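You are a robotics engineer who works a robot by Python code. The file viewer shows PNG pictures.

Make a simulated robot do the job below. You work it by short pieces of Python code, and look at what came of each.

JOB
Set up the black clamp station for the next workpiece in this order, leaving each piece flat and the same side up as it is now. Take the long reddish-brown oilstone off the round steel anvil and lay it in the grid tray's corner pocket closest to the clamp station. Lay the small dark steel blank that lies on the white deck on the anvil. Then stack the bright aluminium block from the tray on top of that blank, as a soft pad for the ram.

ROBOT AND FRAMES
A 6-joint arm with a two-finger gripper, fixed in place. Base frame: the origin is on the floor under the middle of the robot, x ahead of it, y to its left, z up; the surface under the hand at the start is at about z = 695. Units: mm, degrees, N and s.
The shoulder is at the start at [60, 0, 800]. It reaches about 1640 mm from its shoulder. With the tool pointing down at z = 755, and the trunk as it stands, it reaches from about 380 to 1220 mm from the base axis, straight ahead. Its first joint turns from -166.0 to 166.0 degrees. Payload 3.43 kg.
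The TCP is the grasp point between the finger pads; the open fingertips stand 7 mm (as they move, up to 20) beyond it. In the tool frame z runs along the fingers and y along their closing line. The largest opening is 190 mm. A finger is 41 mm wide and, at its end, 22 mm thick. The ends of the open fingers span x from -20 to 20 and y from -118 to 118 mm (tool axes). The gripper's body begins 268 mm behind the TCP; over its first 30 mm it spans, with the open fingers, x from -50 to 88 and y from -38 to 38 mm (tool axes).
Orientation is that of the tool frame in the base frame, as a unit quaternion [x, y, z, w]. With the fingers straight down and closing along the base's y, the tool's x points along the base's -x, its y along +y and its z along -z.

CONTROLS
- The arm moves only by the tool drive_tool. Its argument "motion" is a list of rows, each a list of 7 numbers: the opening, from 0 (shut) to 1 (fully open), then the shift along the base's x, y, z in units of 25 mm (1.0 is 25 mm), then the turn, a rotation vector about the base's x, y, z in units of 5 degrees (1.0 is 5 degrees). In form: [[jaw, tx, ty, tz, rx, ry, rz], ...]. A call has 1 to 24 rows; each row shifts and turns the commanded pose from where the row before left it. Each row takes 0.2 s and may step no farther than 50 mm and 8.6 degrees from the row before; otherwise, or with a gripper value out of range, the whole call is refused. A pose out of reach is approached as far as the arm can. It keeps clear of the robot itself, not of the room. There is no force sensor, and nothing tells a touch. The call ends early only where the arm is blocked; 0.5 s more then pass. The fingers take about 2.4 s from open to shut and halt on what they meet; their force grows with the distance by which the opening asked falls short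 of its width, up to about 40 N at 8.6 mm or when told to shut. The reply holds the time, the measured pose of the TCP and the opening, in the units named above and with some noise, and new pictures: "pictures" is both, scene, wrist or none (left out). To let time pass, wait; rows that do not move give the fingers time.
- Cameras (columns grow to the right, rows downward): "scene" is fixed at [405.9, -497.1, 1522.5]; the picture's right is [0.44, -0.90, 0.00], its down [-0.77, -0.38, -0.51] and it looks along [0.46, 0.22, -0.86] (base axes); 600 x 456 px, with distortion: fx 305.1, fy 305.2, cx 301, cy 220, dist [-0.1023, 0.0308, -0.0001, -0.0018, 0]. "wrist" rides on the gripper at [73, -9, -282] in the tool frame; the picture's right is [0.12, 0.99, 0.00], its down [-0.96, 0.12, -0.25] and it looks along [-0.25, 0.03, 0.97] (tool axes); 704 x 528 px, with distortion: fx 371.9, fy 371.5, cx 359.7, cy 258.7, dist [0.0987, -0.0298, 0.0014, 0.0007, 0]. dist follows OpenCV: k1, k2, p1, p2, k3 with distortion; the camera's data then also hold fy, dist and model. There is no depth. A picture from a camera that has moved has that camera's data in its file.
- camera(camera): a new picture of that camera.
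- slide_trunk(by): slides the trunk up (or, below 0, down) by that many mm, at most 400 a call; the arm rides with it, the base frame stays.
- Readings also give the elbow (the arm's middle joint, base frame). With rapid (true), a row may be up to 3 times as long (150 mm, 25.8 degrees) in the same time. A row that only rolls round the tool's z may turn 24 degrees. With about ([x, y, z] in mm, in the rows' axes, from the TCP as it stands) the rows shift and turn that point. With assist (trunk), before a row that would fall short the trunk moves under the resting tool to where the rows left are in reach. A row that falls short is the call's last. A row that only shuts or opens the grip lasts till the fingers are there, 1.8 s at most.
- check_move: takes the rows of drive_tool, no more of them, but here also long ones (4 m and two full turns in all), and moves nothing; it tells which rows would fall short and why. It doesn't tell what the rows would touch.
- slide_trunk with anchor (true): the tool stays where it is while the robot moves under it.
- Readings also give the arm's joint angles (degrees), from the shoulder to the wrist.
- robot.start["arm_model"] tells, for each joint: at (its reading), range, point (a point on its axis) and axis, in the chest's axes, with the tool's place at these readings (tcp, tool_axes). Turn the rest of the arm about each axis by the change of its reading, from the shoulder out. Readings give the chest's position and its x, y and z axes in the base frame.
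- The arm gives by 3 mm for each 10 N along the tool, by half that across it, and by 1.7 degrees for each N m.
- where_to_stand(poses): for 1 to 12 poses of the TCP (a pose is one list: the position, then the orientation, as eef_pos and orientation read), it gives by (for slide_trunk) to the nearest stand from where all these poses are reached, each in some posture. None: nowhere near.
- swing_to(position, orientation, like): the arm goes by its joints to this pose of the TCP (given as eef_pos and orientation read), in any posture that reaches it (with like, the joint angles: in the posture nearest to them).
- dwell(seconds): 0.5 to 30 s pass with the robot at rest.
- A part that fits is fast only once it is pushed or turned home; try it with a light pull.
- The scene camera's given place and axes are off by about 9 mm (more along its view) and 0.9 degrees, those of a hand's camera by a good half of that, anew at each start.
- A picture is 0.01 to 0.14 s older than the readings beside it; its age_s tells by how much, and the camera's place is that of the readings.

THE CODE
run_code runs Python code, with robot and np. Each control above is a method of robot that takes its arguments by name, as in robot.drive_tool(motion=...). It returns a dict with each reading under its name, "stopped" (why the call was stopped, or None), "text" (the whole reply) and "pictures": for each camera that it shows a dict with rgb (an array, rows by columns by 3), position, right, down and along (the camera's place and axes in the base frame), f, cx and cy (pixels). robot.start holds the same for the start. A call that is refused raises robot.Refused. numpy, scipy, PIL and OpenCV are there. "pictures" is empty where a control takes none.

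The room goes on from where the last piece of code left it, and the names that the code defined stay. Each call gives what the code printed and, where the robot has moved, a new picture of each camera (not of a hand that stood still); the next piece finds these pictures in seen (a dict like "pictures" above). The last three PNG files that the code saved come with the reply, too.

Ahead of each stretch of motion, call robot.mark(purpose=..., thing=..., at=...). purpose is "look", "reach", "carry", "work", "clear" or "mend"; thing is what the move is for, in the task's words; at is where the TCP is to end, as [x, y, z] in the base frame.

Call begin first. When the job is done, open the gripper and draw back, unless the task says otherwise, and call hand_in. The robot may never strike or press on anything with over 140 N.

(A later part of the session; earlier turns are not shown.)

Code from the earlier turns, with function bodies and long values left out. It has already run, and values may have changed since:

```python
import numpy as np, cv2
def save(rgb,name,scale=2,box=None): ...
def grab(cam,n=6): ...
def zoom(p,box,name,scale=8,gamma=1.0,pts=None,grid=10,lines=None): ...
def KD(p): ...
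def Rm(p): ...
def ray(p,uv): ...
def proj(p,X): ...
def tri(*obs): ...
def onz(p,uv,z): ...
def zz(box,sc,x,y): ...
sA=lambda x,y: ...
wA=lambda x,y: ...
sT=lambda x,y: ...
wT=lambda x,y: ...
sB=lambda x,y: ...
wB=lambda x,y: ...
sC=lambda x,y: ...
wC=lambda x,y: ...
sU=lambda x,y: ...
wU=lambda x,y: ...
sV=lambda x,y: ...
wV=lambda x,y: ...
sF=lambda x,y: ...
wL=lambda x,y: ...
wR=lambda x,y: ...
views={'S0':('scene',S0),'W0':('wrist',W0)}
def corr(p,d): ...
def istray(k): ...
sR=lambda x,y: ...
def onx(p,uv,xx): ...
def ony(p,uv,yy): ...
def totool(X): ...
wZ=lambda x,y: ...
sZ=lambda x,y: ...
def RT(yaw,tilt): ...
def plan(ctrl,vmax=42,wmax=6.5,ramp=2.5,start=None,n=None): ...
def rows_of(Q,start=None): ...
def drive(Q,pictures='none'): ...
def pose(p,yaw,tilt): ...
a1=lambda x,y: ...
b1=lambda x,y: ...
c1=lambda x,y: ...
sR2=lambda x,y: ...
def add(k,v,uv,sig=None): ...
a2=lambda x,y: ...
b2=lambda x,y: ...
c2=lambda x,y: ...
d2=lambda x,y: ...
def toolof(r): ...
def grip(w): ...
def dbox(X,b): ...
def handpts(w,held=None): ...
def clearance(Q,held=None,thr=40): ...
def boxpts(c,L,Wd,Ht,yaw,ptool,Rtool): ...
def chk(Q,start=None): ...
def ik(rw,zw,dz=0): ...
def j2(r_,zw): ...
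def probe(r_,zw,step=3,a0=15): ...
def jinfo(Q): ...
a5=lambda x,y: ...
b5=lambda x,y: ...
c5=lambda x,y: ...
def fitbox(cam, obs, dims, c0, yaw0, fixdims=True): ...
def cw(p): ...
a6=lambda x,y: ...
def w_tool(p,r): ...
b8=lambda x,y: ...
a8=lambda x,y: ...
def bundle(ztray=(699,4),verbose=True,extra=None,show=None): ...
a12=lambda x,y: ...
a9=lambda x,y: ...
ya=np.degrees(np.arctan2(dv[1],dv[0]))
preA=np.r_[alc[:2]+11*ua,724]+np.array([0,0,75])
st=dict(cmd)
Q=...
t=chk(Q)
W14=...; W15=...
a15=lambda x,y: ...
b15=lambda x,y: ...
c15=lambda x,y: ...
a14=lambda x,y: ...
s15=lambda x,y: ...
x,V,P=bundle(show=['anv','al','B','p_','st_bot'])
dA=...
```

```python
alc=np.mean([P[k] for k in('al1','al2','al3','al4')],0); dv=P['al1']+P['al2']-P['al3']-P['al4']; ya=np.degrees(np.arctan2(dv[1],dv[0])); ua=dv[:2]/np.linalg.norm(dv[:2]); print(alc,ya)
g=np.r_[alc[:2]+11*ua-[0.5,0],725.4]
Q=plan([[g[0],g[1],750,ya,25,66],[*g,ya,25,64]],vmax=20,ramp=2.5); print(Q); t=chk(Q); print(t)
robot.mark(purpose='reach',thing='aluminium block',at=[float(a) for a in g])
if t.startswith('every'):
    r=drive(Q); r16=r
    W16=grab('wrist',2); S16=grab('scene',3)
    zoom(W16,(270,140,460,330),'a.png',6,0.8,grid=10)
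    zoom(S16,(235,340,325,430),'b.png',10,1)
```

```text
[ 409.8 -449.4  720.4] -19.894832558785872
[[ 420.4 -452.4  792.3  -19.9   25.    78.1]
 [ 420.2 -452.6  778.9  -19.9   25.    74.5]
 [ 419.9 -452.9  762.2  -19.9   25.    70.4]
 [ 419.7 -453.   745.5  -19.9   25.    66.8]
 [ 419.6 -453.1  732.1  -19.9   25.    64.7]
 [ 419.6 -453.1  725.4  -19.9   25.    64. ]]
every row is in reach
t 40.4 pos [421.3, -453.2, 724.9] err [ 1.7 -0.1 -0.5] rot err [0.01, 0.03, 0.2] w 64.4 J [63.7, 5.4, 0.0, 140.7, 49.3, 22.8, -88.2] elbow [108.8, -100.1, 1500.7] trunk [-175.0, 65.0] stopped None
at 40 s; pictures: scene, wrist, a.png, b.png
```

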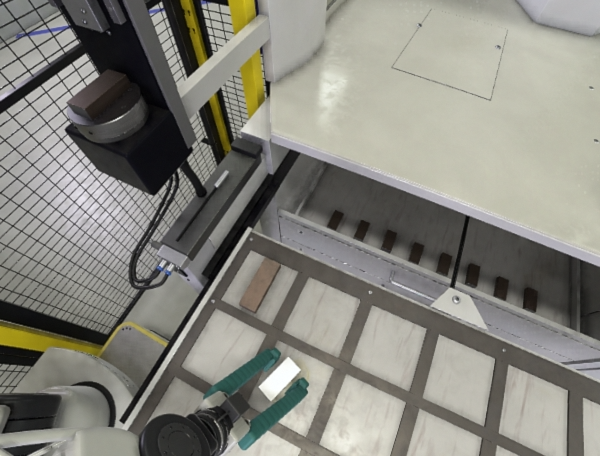

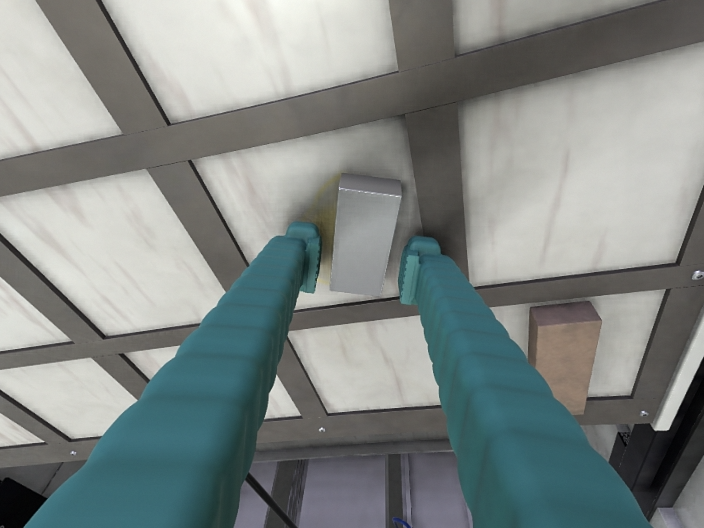

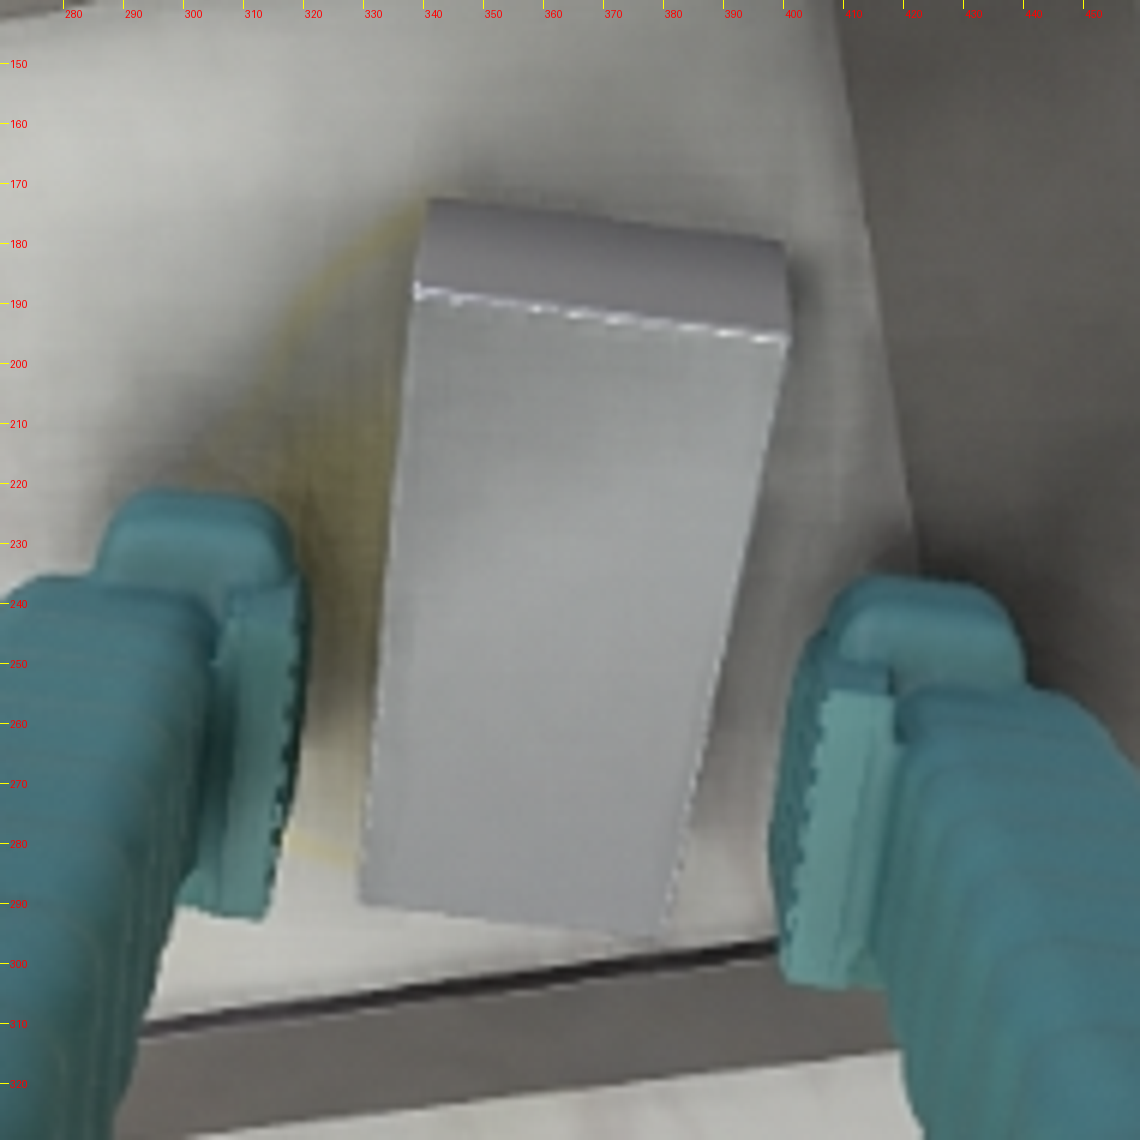

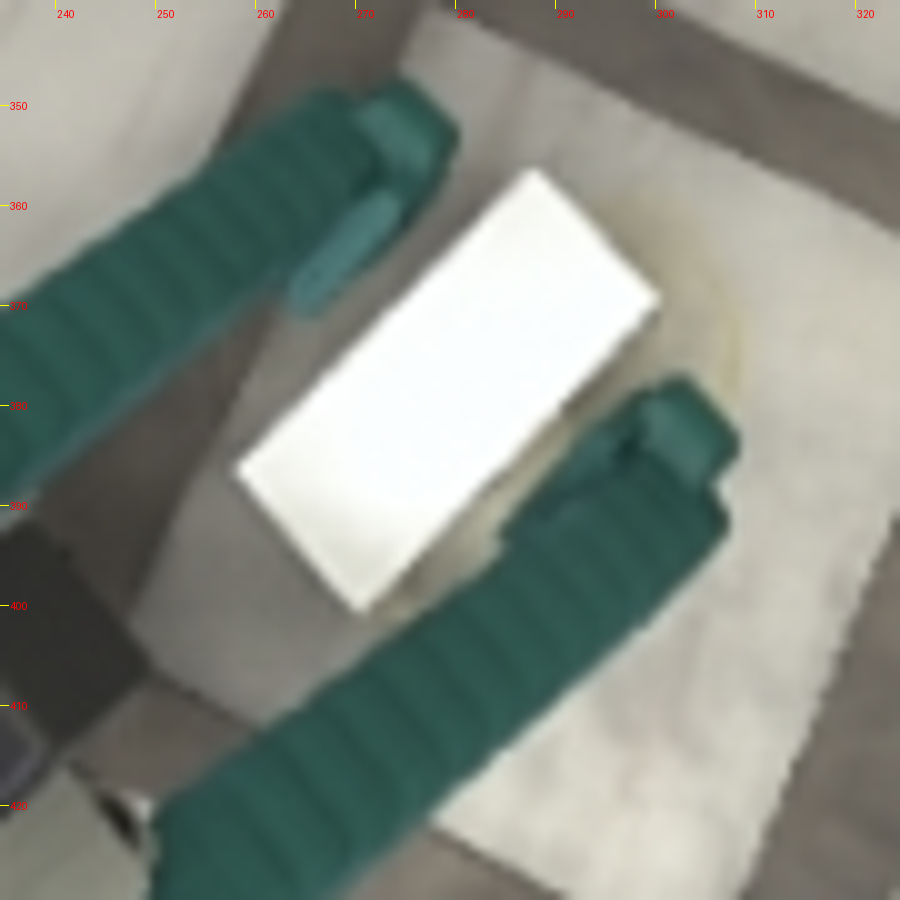

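```python
r=grip(0); r17=r
W17=grab('wrist',2)
zoom(W17,(300,160,430,320),'a.png',6,0.8,grid=10)
if 36<r['gripper_width']<50:
    robot.mark(purpose='carry',thing='aluminium block',at=[670,6,1236])
    Q=plan([[g[0],g[1],748,ya,25,0],[g[0]+10,g[1]+2,768,ya,25,0]],vmax=12)
    r=drive(Q); r18=r
    W18=grab('wrist',2)
    zoom(W18,(300,160,430,320),'b.png',6,0.8,grid=10)
```

```text
t 41.6 pos [421.3, -453.4, 724.6] err [ 1.7 -0.3 -0.8] rot err [0.03, 0.03, 0.09] w 44.7 J [63.7, 5.4, 0.0, 140.7, 49.3, 22.8, -88.2] elbow [110.4, -104.2, 1499.6] trunk [-175.0, 65.0] stopped None
t 43.1 pos [430.4, -450.9, 767.2] err [ 0.8  0.2 -0.8] rot err [0.01, 0.03, 0.2] w 44.7 J [62.4, 2.3, 0.0, 137.6, 39.6, 26.7, -76.4] elbow [92.7, -68.5, 1502.7] trunk [-175.0, 65.0] stopped None
at 43 s; pictures: scene, wrist, a.png, b.png
```

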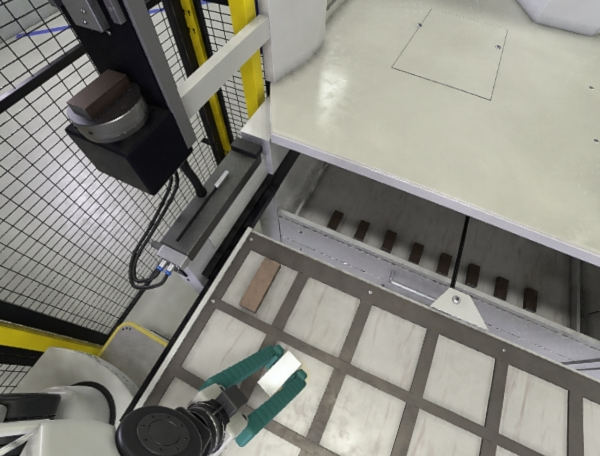

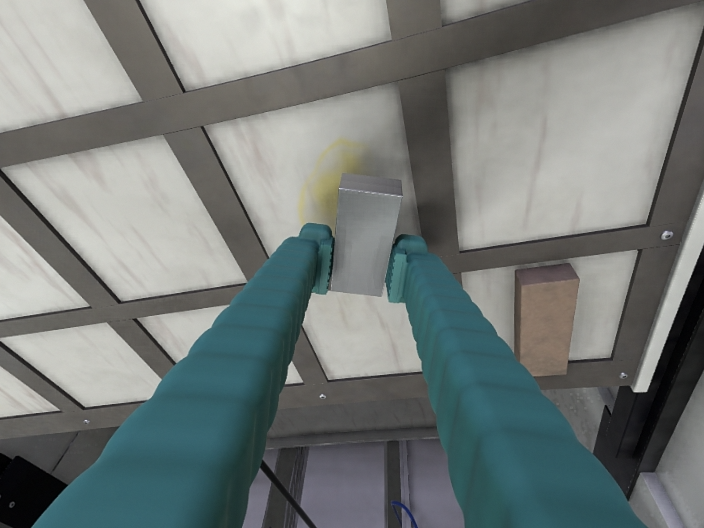

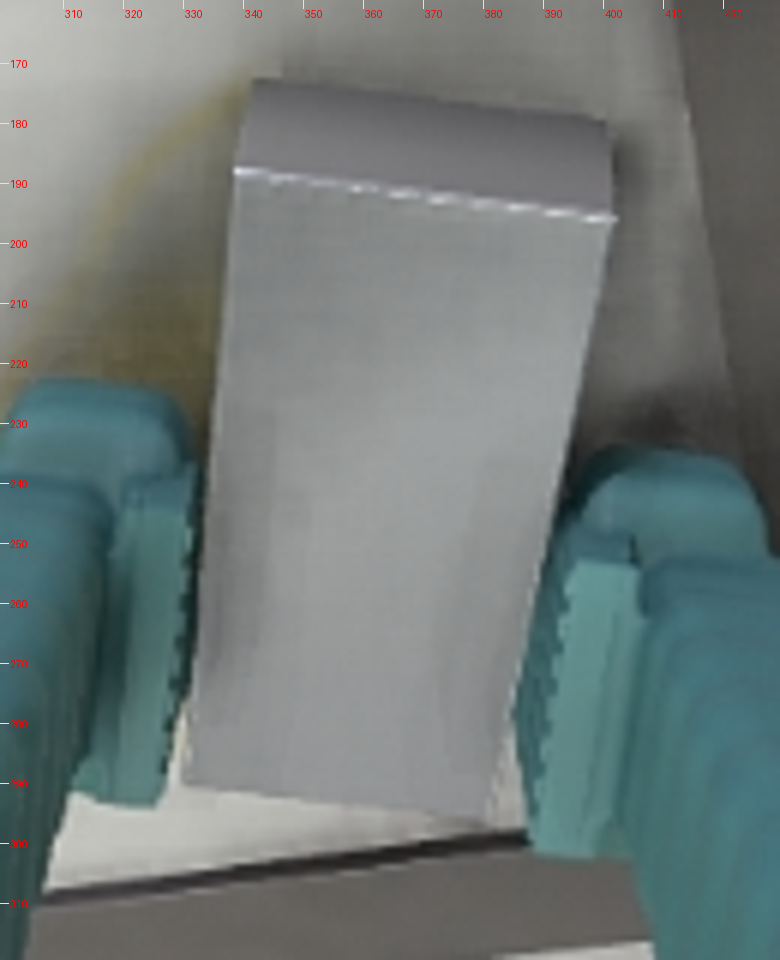

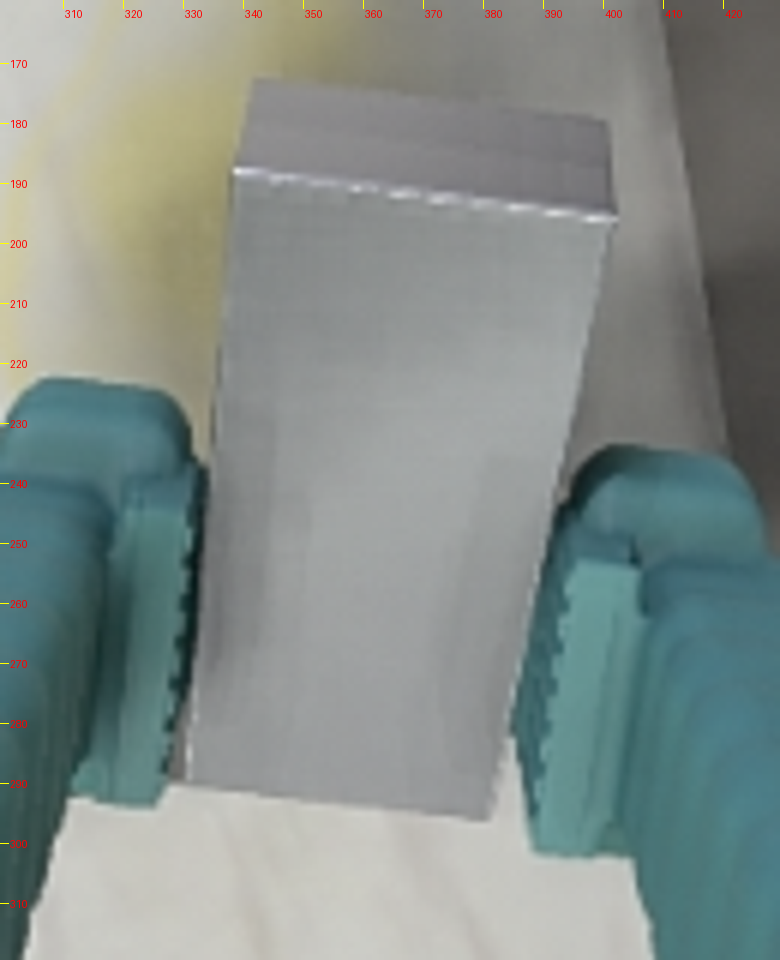

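```python
p17,R17=toolof(r17)
heldA=(45,boxpts(np.r_[alc[:2],708.3],100,44,24,ya,p17,R17))
Q=plan([[490,-440,835,-17,25,0],[640,-395,900,-8,25,0],[725,-290,1170,0,25,0],[655,-190,1285,0,25,0],[595,-50,1310,0,25,0],[628,6,1283,0,25,0]],vmax=43,wmax=6.5,ramp=3); print(len(Q)); print(Q); print([(a,float(b)) for a,b in jinfo(Q)]); clearance(Q,heldA,70); t=chk(Q); print(t)
```

```text
24
[[ 438.9 -449.4  778.   -19.4   25.     0. ]
 [ 458.4 -445.4  797.2  -18.5   25.     0. ]
 [ 489.6 -438.2  823.3  -16.8   25.     0. ]
 [ 523.1 -429.5  845.9  -15.    25.     0. ]
 [ 558.5 -419.4  864.6  -12.9   25.     0. ]
 [ 593.  -407.6  884.   -10.8   25.     0. ]
 [ 620.9 -394.1  911.2   -8.9   25.     0. ]
 [ 643.1 -379.8  943.1   -7.3   25.     0. ]
 [ 660.9 -365.4  977.5   -5.9   25.     0. ]
 [ 675.3 -350.9 1013.5   -4.7   25.     0. ]
 [ 687.2 -336.4 1050.3   -3.6   25.     0. ]
 [ 696.7 -320.9 1087.5   -2.5   25.     0. ]
 [ 703.4 -303.9 1124.5   -1.6   25.     0. ]
 [ 705.8 -284.9 1161.2   -0.8   25.     0. ]
 [ 702.1 -263.5 1196.3   -0.2   25.     0. ]
 [ 689.9 -239.8 1227.7   -0.    25.     0. ]
 [ 672.4 -213.1 1254.     0.    25.     0. ]
 [ 654.8 -182.3 1275.3    0.    25.     0. ]
 [ 637.6 -148.  1290.4    0.    25.     0. ]
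 [ 621.4 -110.9 1299.     0.    25.     0. ]
 [ 611.5  -71.  1301.4    0.    25.     0. ]
 [ 613.5  -30.3 1296.     0.    25.     0. ]
 [ 622.    -5.4 1288.     0.    25.     0. ]
 [ 628.     6.  1283.     0.    25.     0. ]]
[(61, 5.1), (59, 4.4), (56, 3.9), (53, 3.9), (49, 4.5), (46, 5.0), (43, 5.0), (41, 4.7), (39, 4.3), (37, 3.9), (36, 3.5), (34, 3.2), (33, 2.9), (31, 2.4), (29, 1.6), (28, 0.2), (26, -1.6), (23, -3.4), (20, -5.3), (16, -7.2), (11, -8.6), (5, -9.0), (1, -8.7), (-1, -8.3)]
{('hand', 'tray'): (51.9, 0), ('held', 'tray'): (47.7, 0), ('hand', 'column'): (58.1, 18), ('hand', 'rails'): (53.6, 18), ('hand', 'over'): (24.5, 19), ('arm', 'over'): (52.4, 23), ('held', 'column'): (51.2, 23), ('held', 'rails'): (42.8, 23), ('hand', 'ram'): (40.6, 23), ('held', 'ram'): (28.2, 23), ('hand', 'blank'): (50.9, 23), ('held', 'blank'): (46.7, 23)}
every row is in reach
at 43 s; pictures: scene, wrist
```

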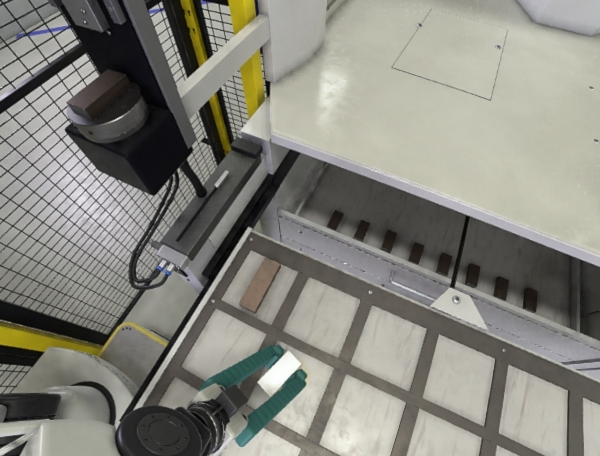

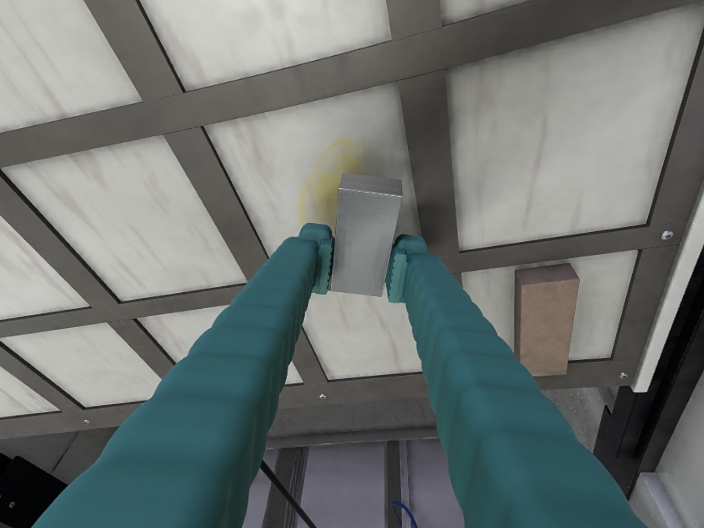

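```python
r=drive(Q); r19=r
W19=grab('wrist',3); S19=grab('scene',3)
zoom(W19,(280,140,450,330),'a.png',6,0.6,grid=10)
zoom(S19,(0,10,170,150),'b.png',7,0.6)
```

```text
t 48.5 pos [628.9, 7.1, 1282.2] err [ 0.9  1.1 -0.8] rot err [0.11, -0.07, 0.02] w 44.7 J [-0.8, -11.8, 0.0, 89.4, -0.2, 77.3, 0.7] elbow [-35.7, 1.4, 1501.0] trunk [-175.0, 65.0] stopped None
at 49 s; pictures: scene, wrist, a.png, b.png
```

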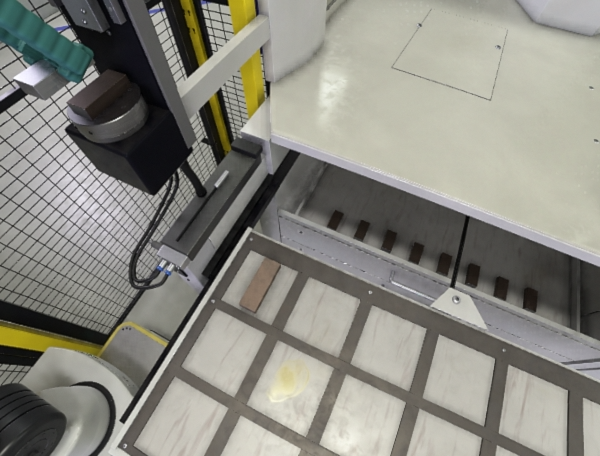

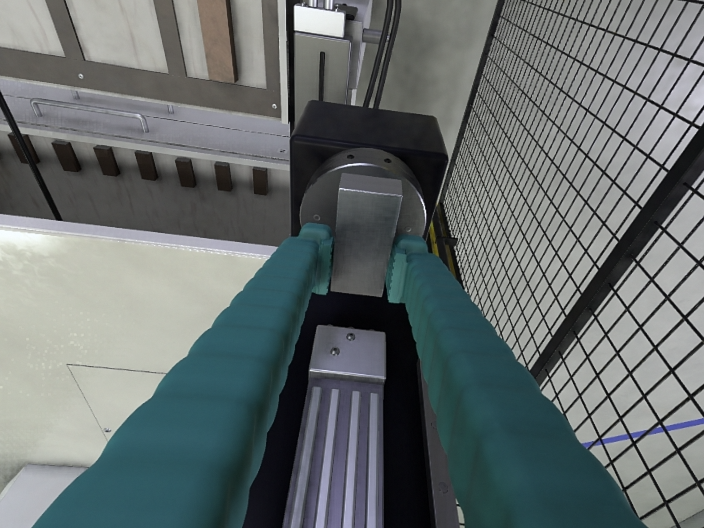

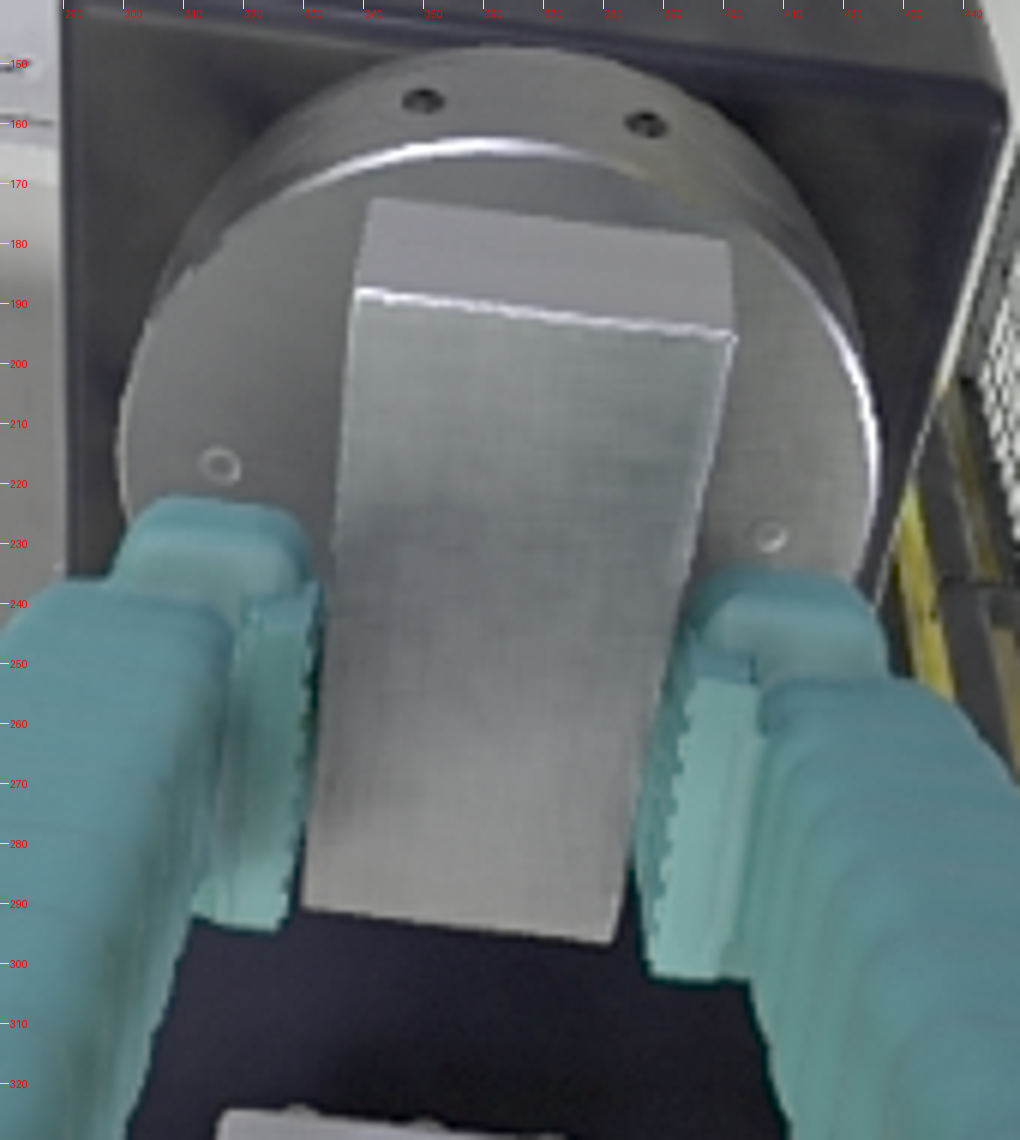

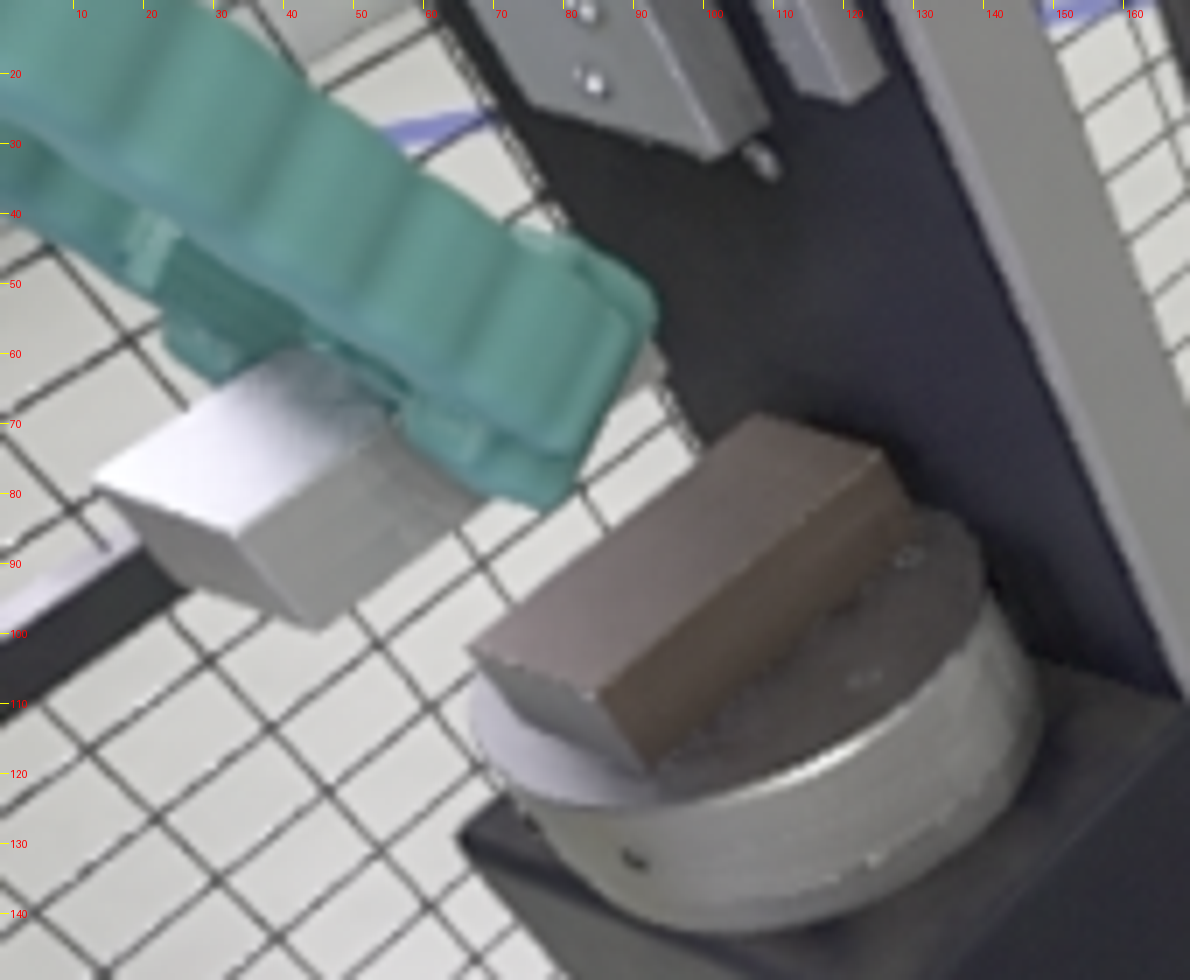

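```python
Q=plan([[660,6,1256,0,25,0],[668,6,1250,0,25,0],[668,6,1235.4,0,25,0]],vmax=13,ramp=3.5); print(Q); clearance(Q,heldA,30); t=chk(Q); print(t)
if t.startswith('every'):
    r=drive(Q); r20=r
    W20=grab('wrist',3); S20=grab('scene',3)
    zoom(W20,(280,140,450,330),'a.png',6,0.6,grid=10)
    zoom(S20,(30,30,170,150),'b.png',8,0.6)
```

```text
[[ 630.6    6.  1280.8    0.    25.     0. ]
 [ 635.9    6.  1276.3    0.    25.     0. ]
 [ 643.8    6.  1269.7    0.    25.     0. ]
 [ 653.     6.  1262.     0.    25.     0. ]
 [ 662.3    6.  1254.3    0.    25.     0. ]
 [ 667.3    6.  1245.7    0.    25.     0. ]
 [ 667.9    6.  1238.8    0.    25.     0. ]
 [ 668.     6.  1235.4    0.    25.     0. ]]
{('hand', 'over'): (0.0, 3), ('held', 'ram'): (15.7, 2), ('hand', 'ram'): (16.6, 5), ('hand', 'blank'): (3.3, 7), ('arm', 'over'): (12.4, 7), ('held', 'column'): (11.2, 7), ('held', 'blank'): (0.0, 7), ('hand', 'column'): (23.6, 7), ('held', 'anvil'): (24.1, 7), ('hand', 'anvil'): (28.3, 7)}
every row is in reach
t 50.6 pos [668.9, 5.2, 1237.6] err [ 0.9 -0.8  2.2] rot err [0.09, -0.07, 0.14] w 44.7 J [-0.7, -9.6, 0.0, 92.9, -0.3, 71.6, 0.7] elbow [-9.1, -0.8, 1507.3] trunk [-175.0, 65.0] stopped None
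at 51 s; pictures: scene, wrist, a.png, b.png
```

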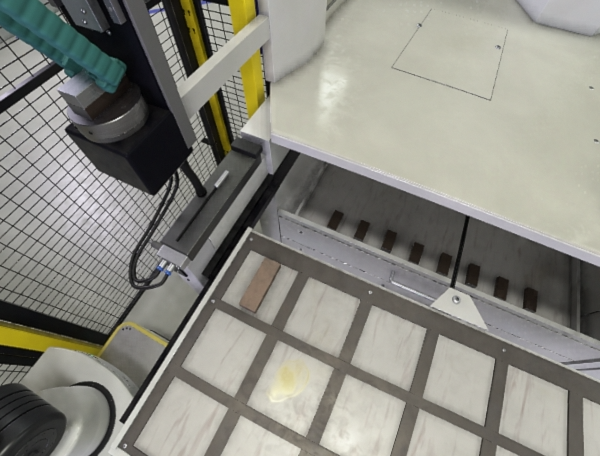

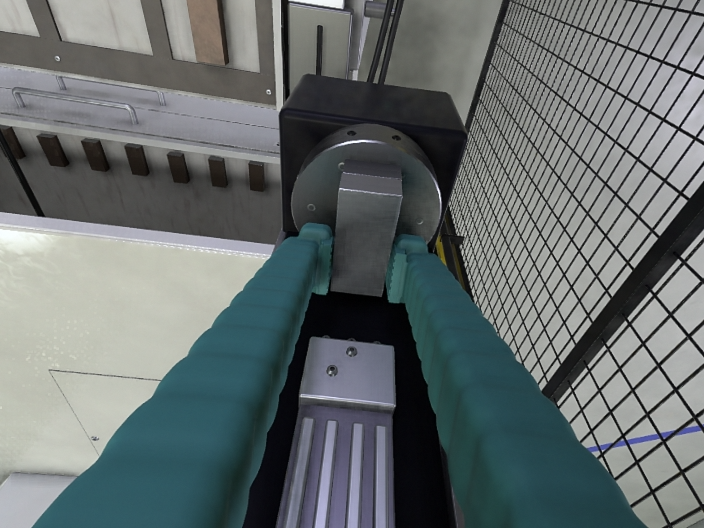

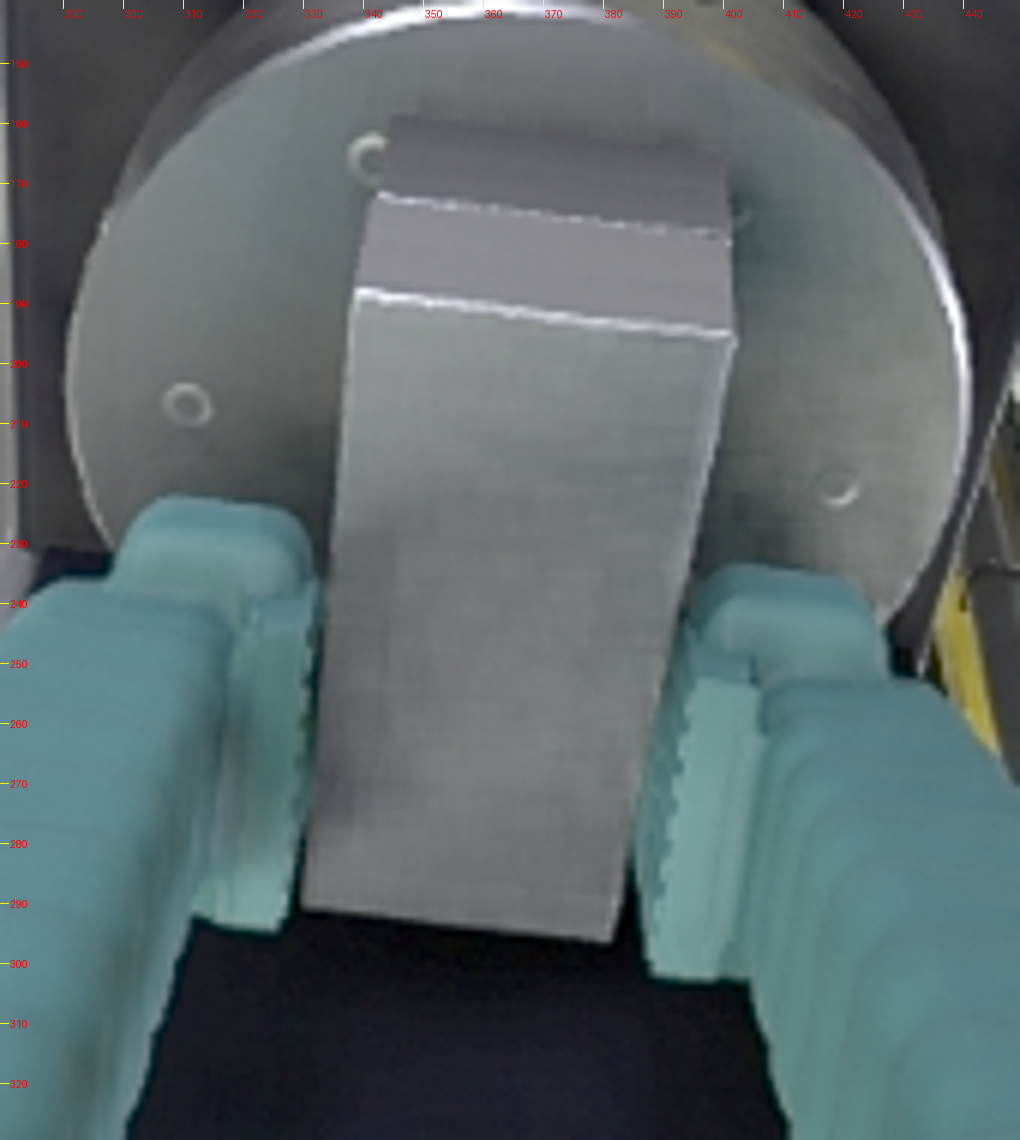

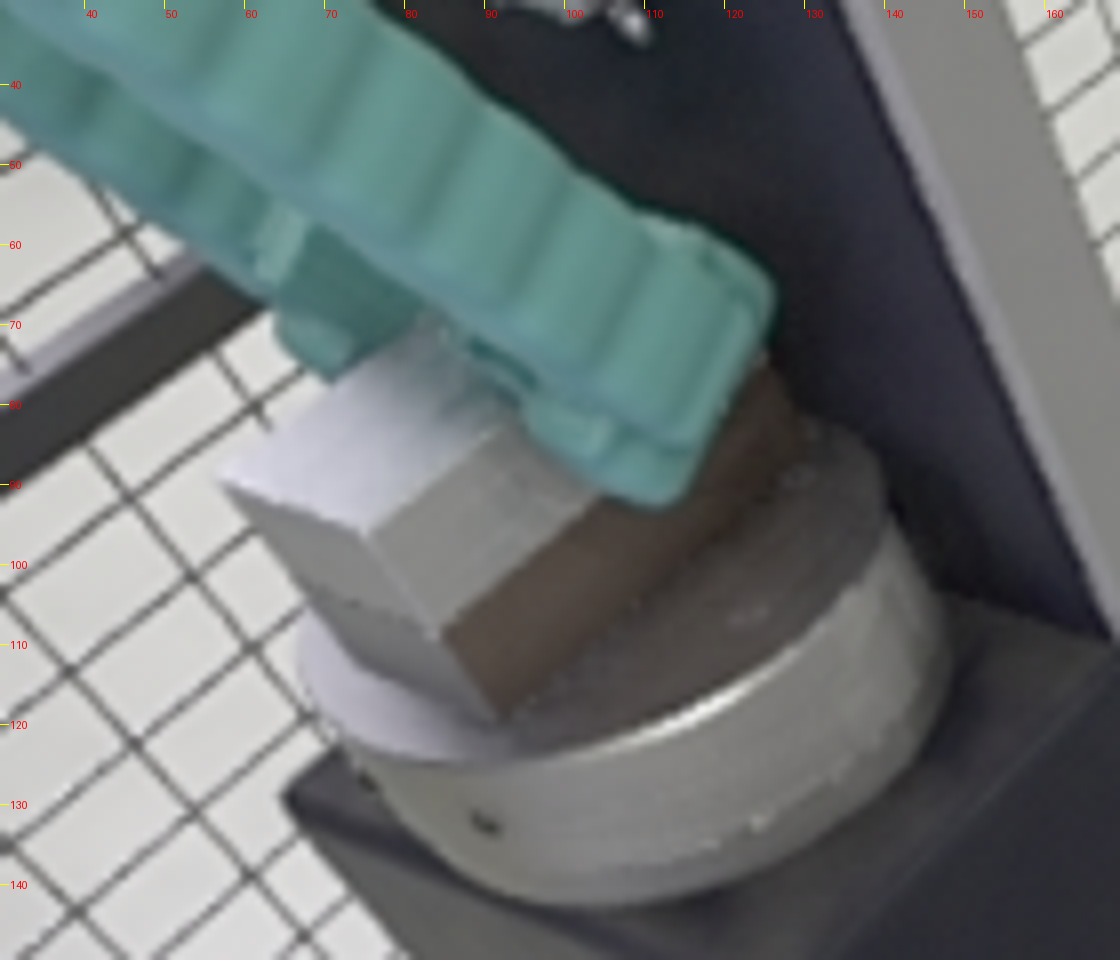

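```python
robot.mark(purpose='clear',thing='aluminium block',at=[540,6,1350])
r=grip(84)
if r['gripper_width']>76:
    Q=plan([[630,6,1285,0,25,100],[540,6,1350,0,25,130]],vmax=36,ramp=3); clearance(Q,None,30); t=chk(Q); print(t)
    if t.startswith('every'):
        r=drive(Q); r21=r
        W21=grab('wrist',3); S21=grab('scene',3)
        zoom(W21,(290,170,440,340),'a.png',6,0.6,grid=10)
        zoom(S21,(30,30,170,150),'b.png',8,0.6)
        zoom(S21,(190,220,330,350),'c.png',6,1)
```

```text
t 51.5 pos [668.9, 5.4, 1235.3] err [ 0.9 -0.6 -0.1] rot err [0.09, 0.04, 0.14] w 84.0 J [-0.8, -9.5, 0.0, 93.1, -0.3, 71.4, 0.8] elbow [-10.7, -2.0, 1507.8] trunk [-175.0, 65.0] stopped None
{('hand', 'ram'): (25.6, 0), ('hand', 'over'): (0.0, 0), ('hand', 'blank'): (24.0, 0), ('arm', 'over'): (19.6, 0)}
every row is in reach
t 53.4 pos [540.2, 4.7, 1348.7] err [ 0.2 -1.3 -1.3] rot err [0.2, -0.29, 0.16] w 129.9 J [-0.8, -16.5, 0.0, 84.8, -0.2, 86.5, 0.8] elbow [-96.3, -3.9, 1491.7] trunk [-175.0, 65.0] stopped None
at 53 s; pictures: scene, wrist, a.png, b.png, c.png
```

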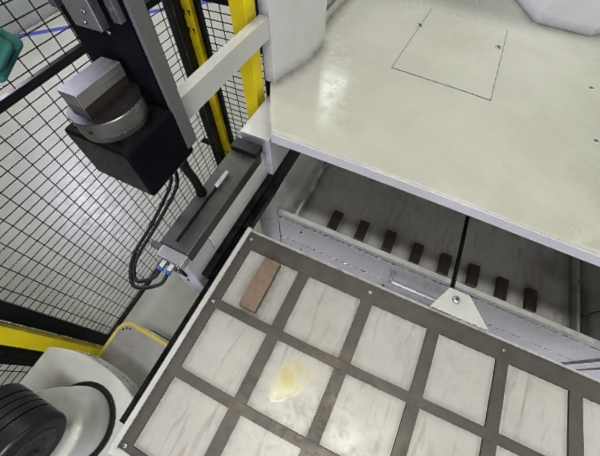

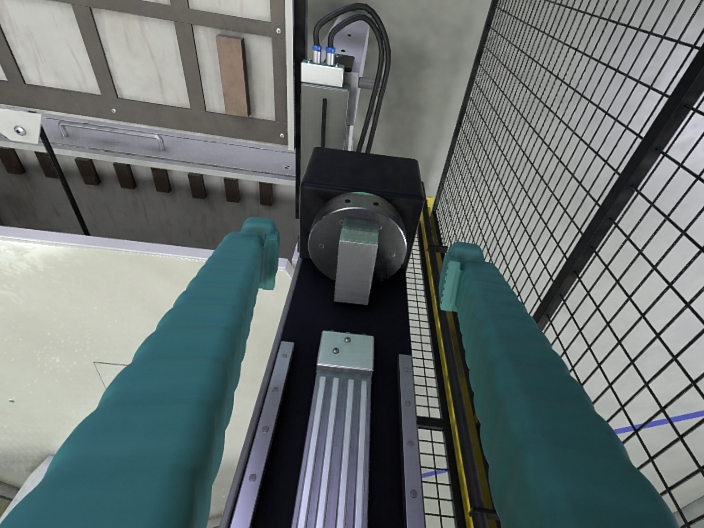

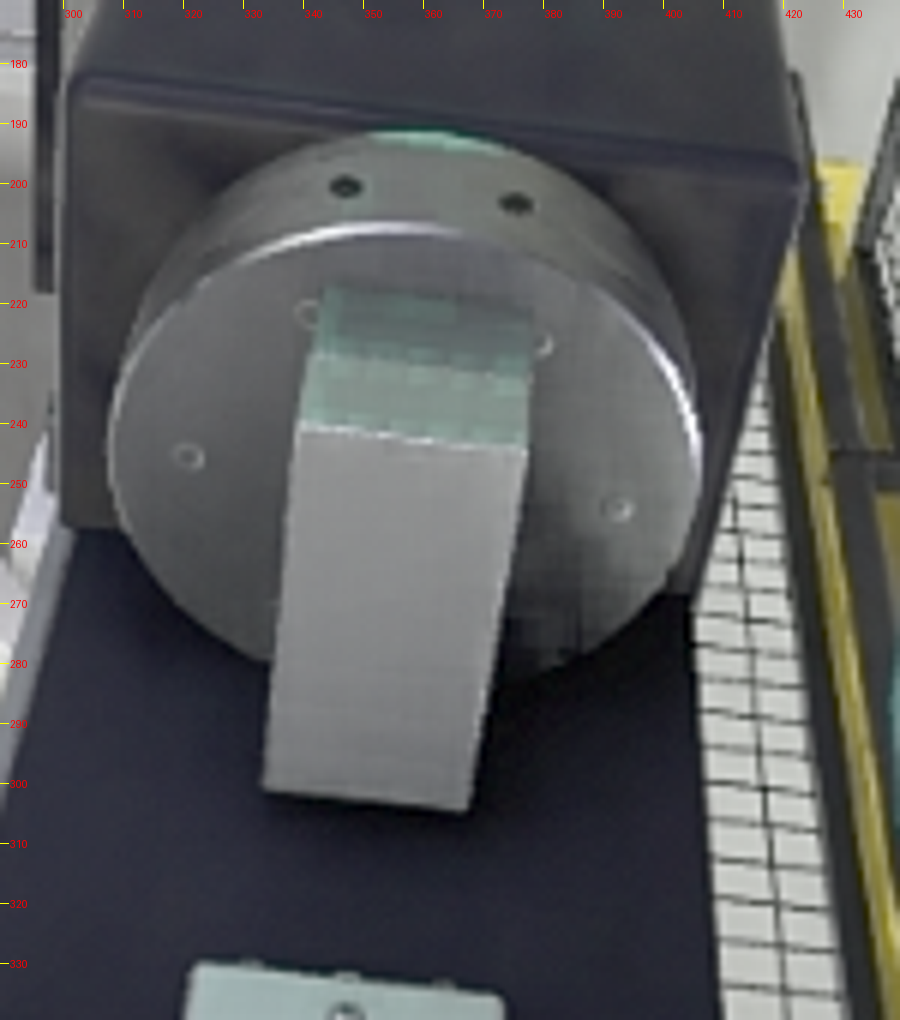

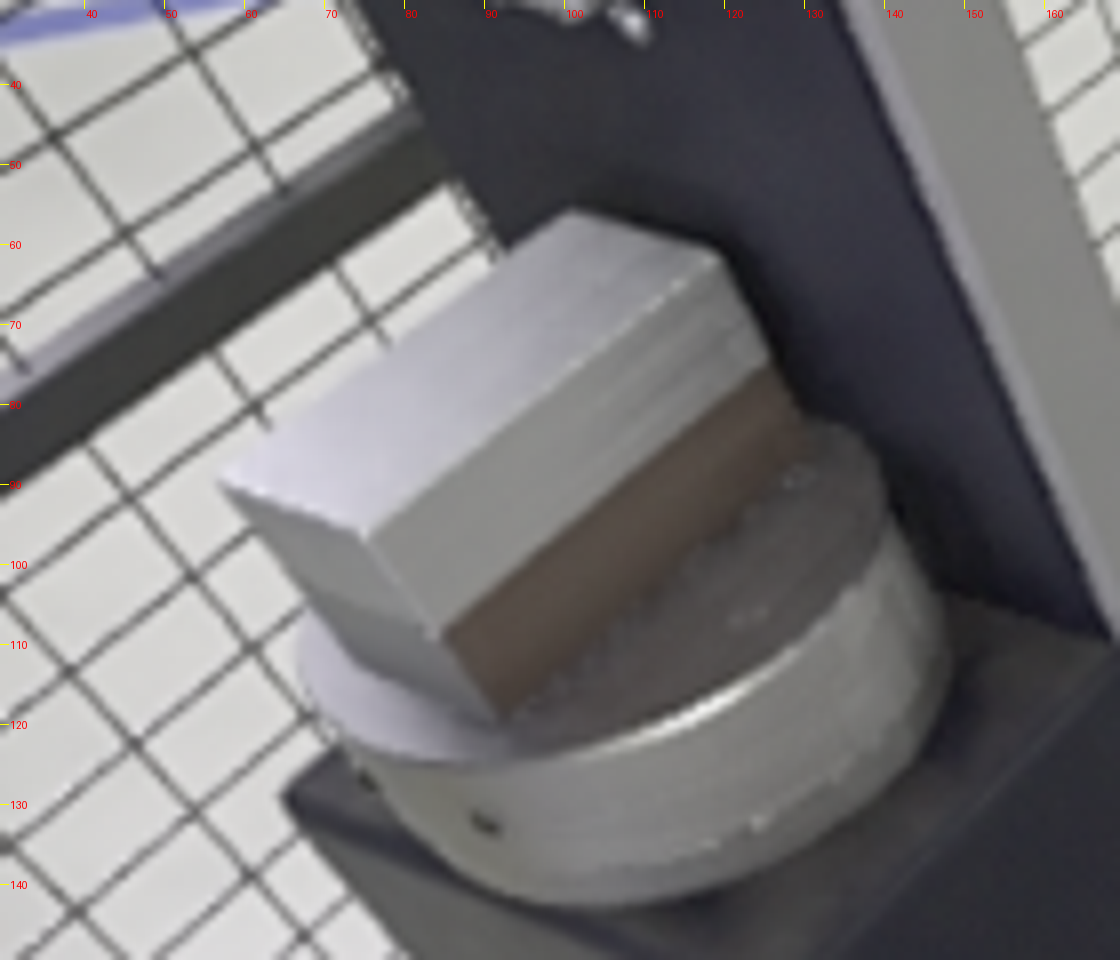

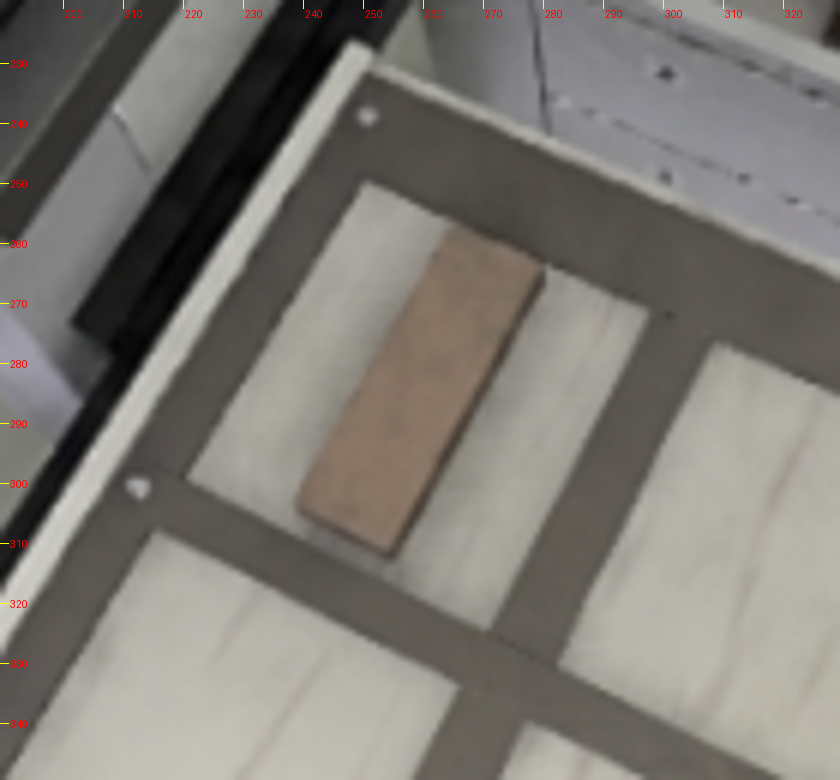

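Request:
hand_in()

```text
Handed in.
```

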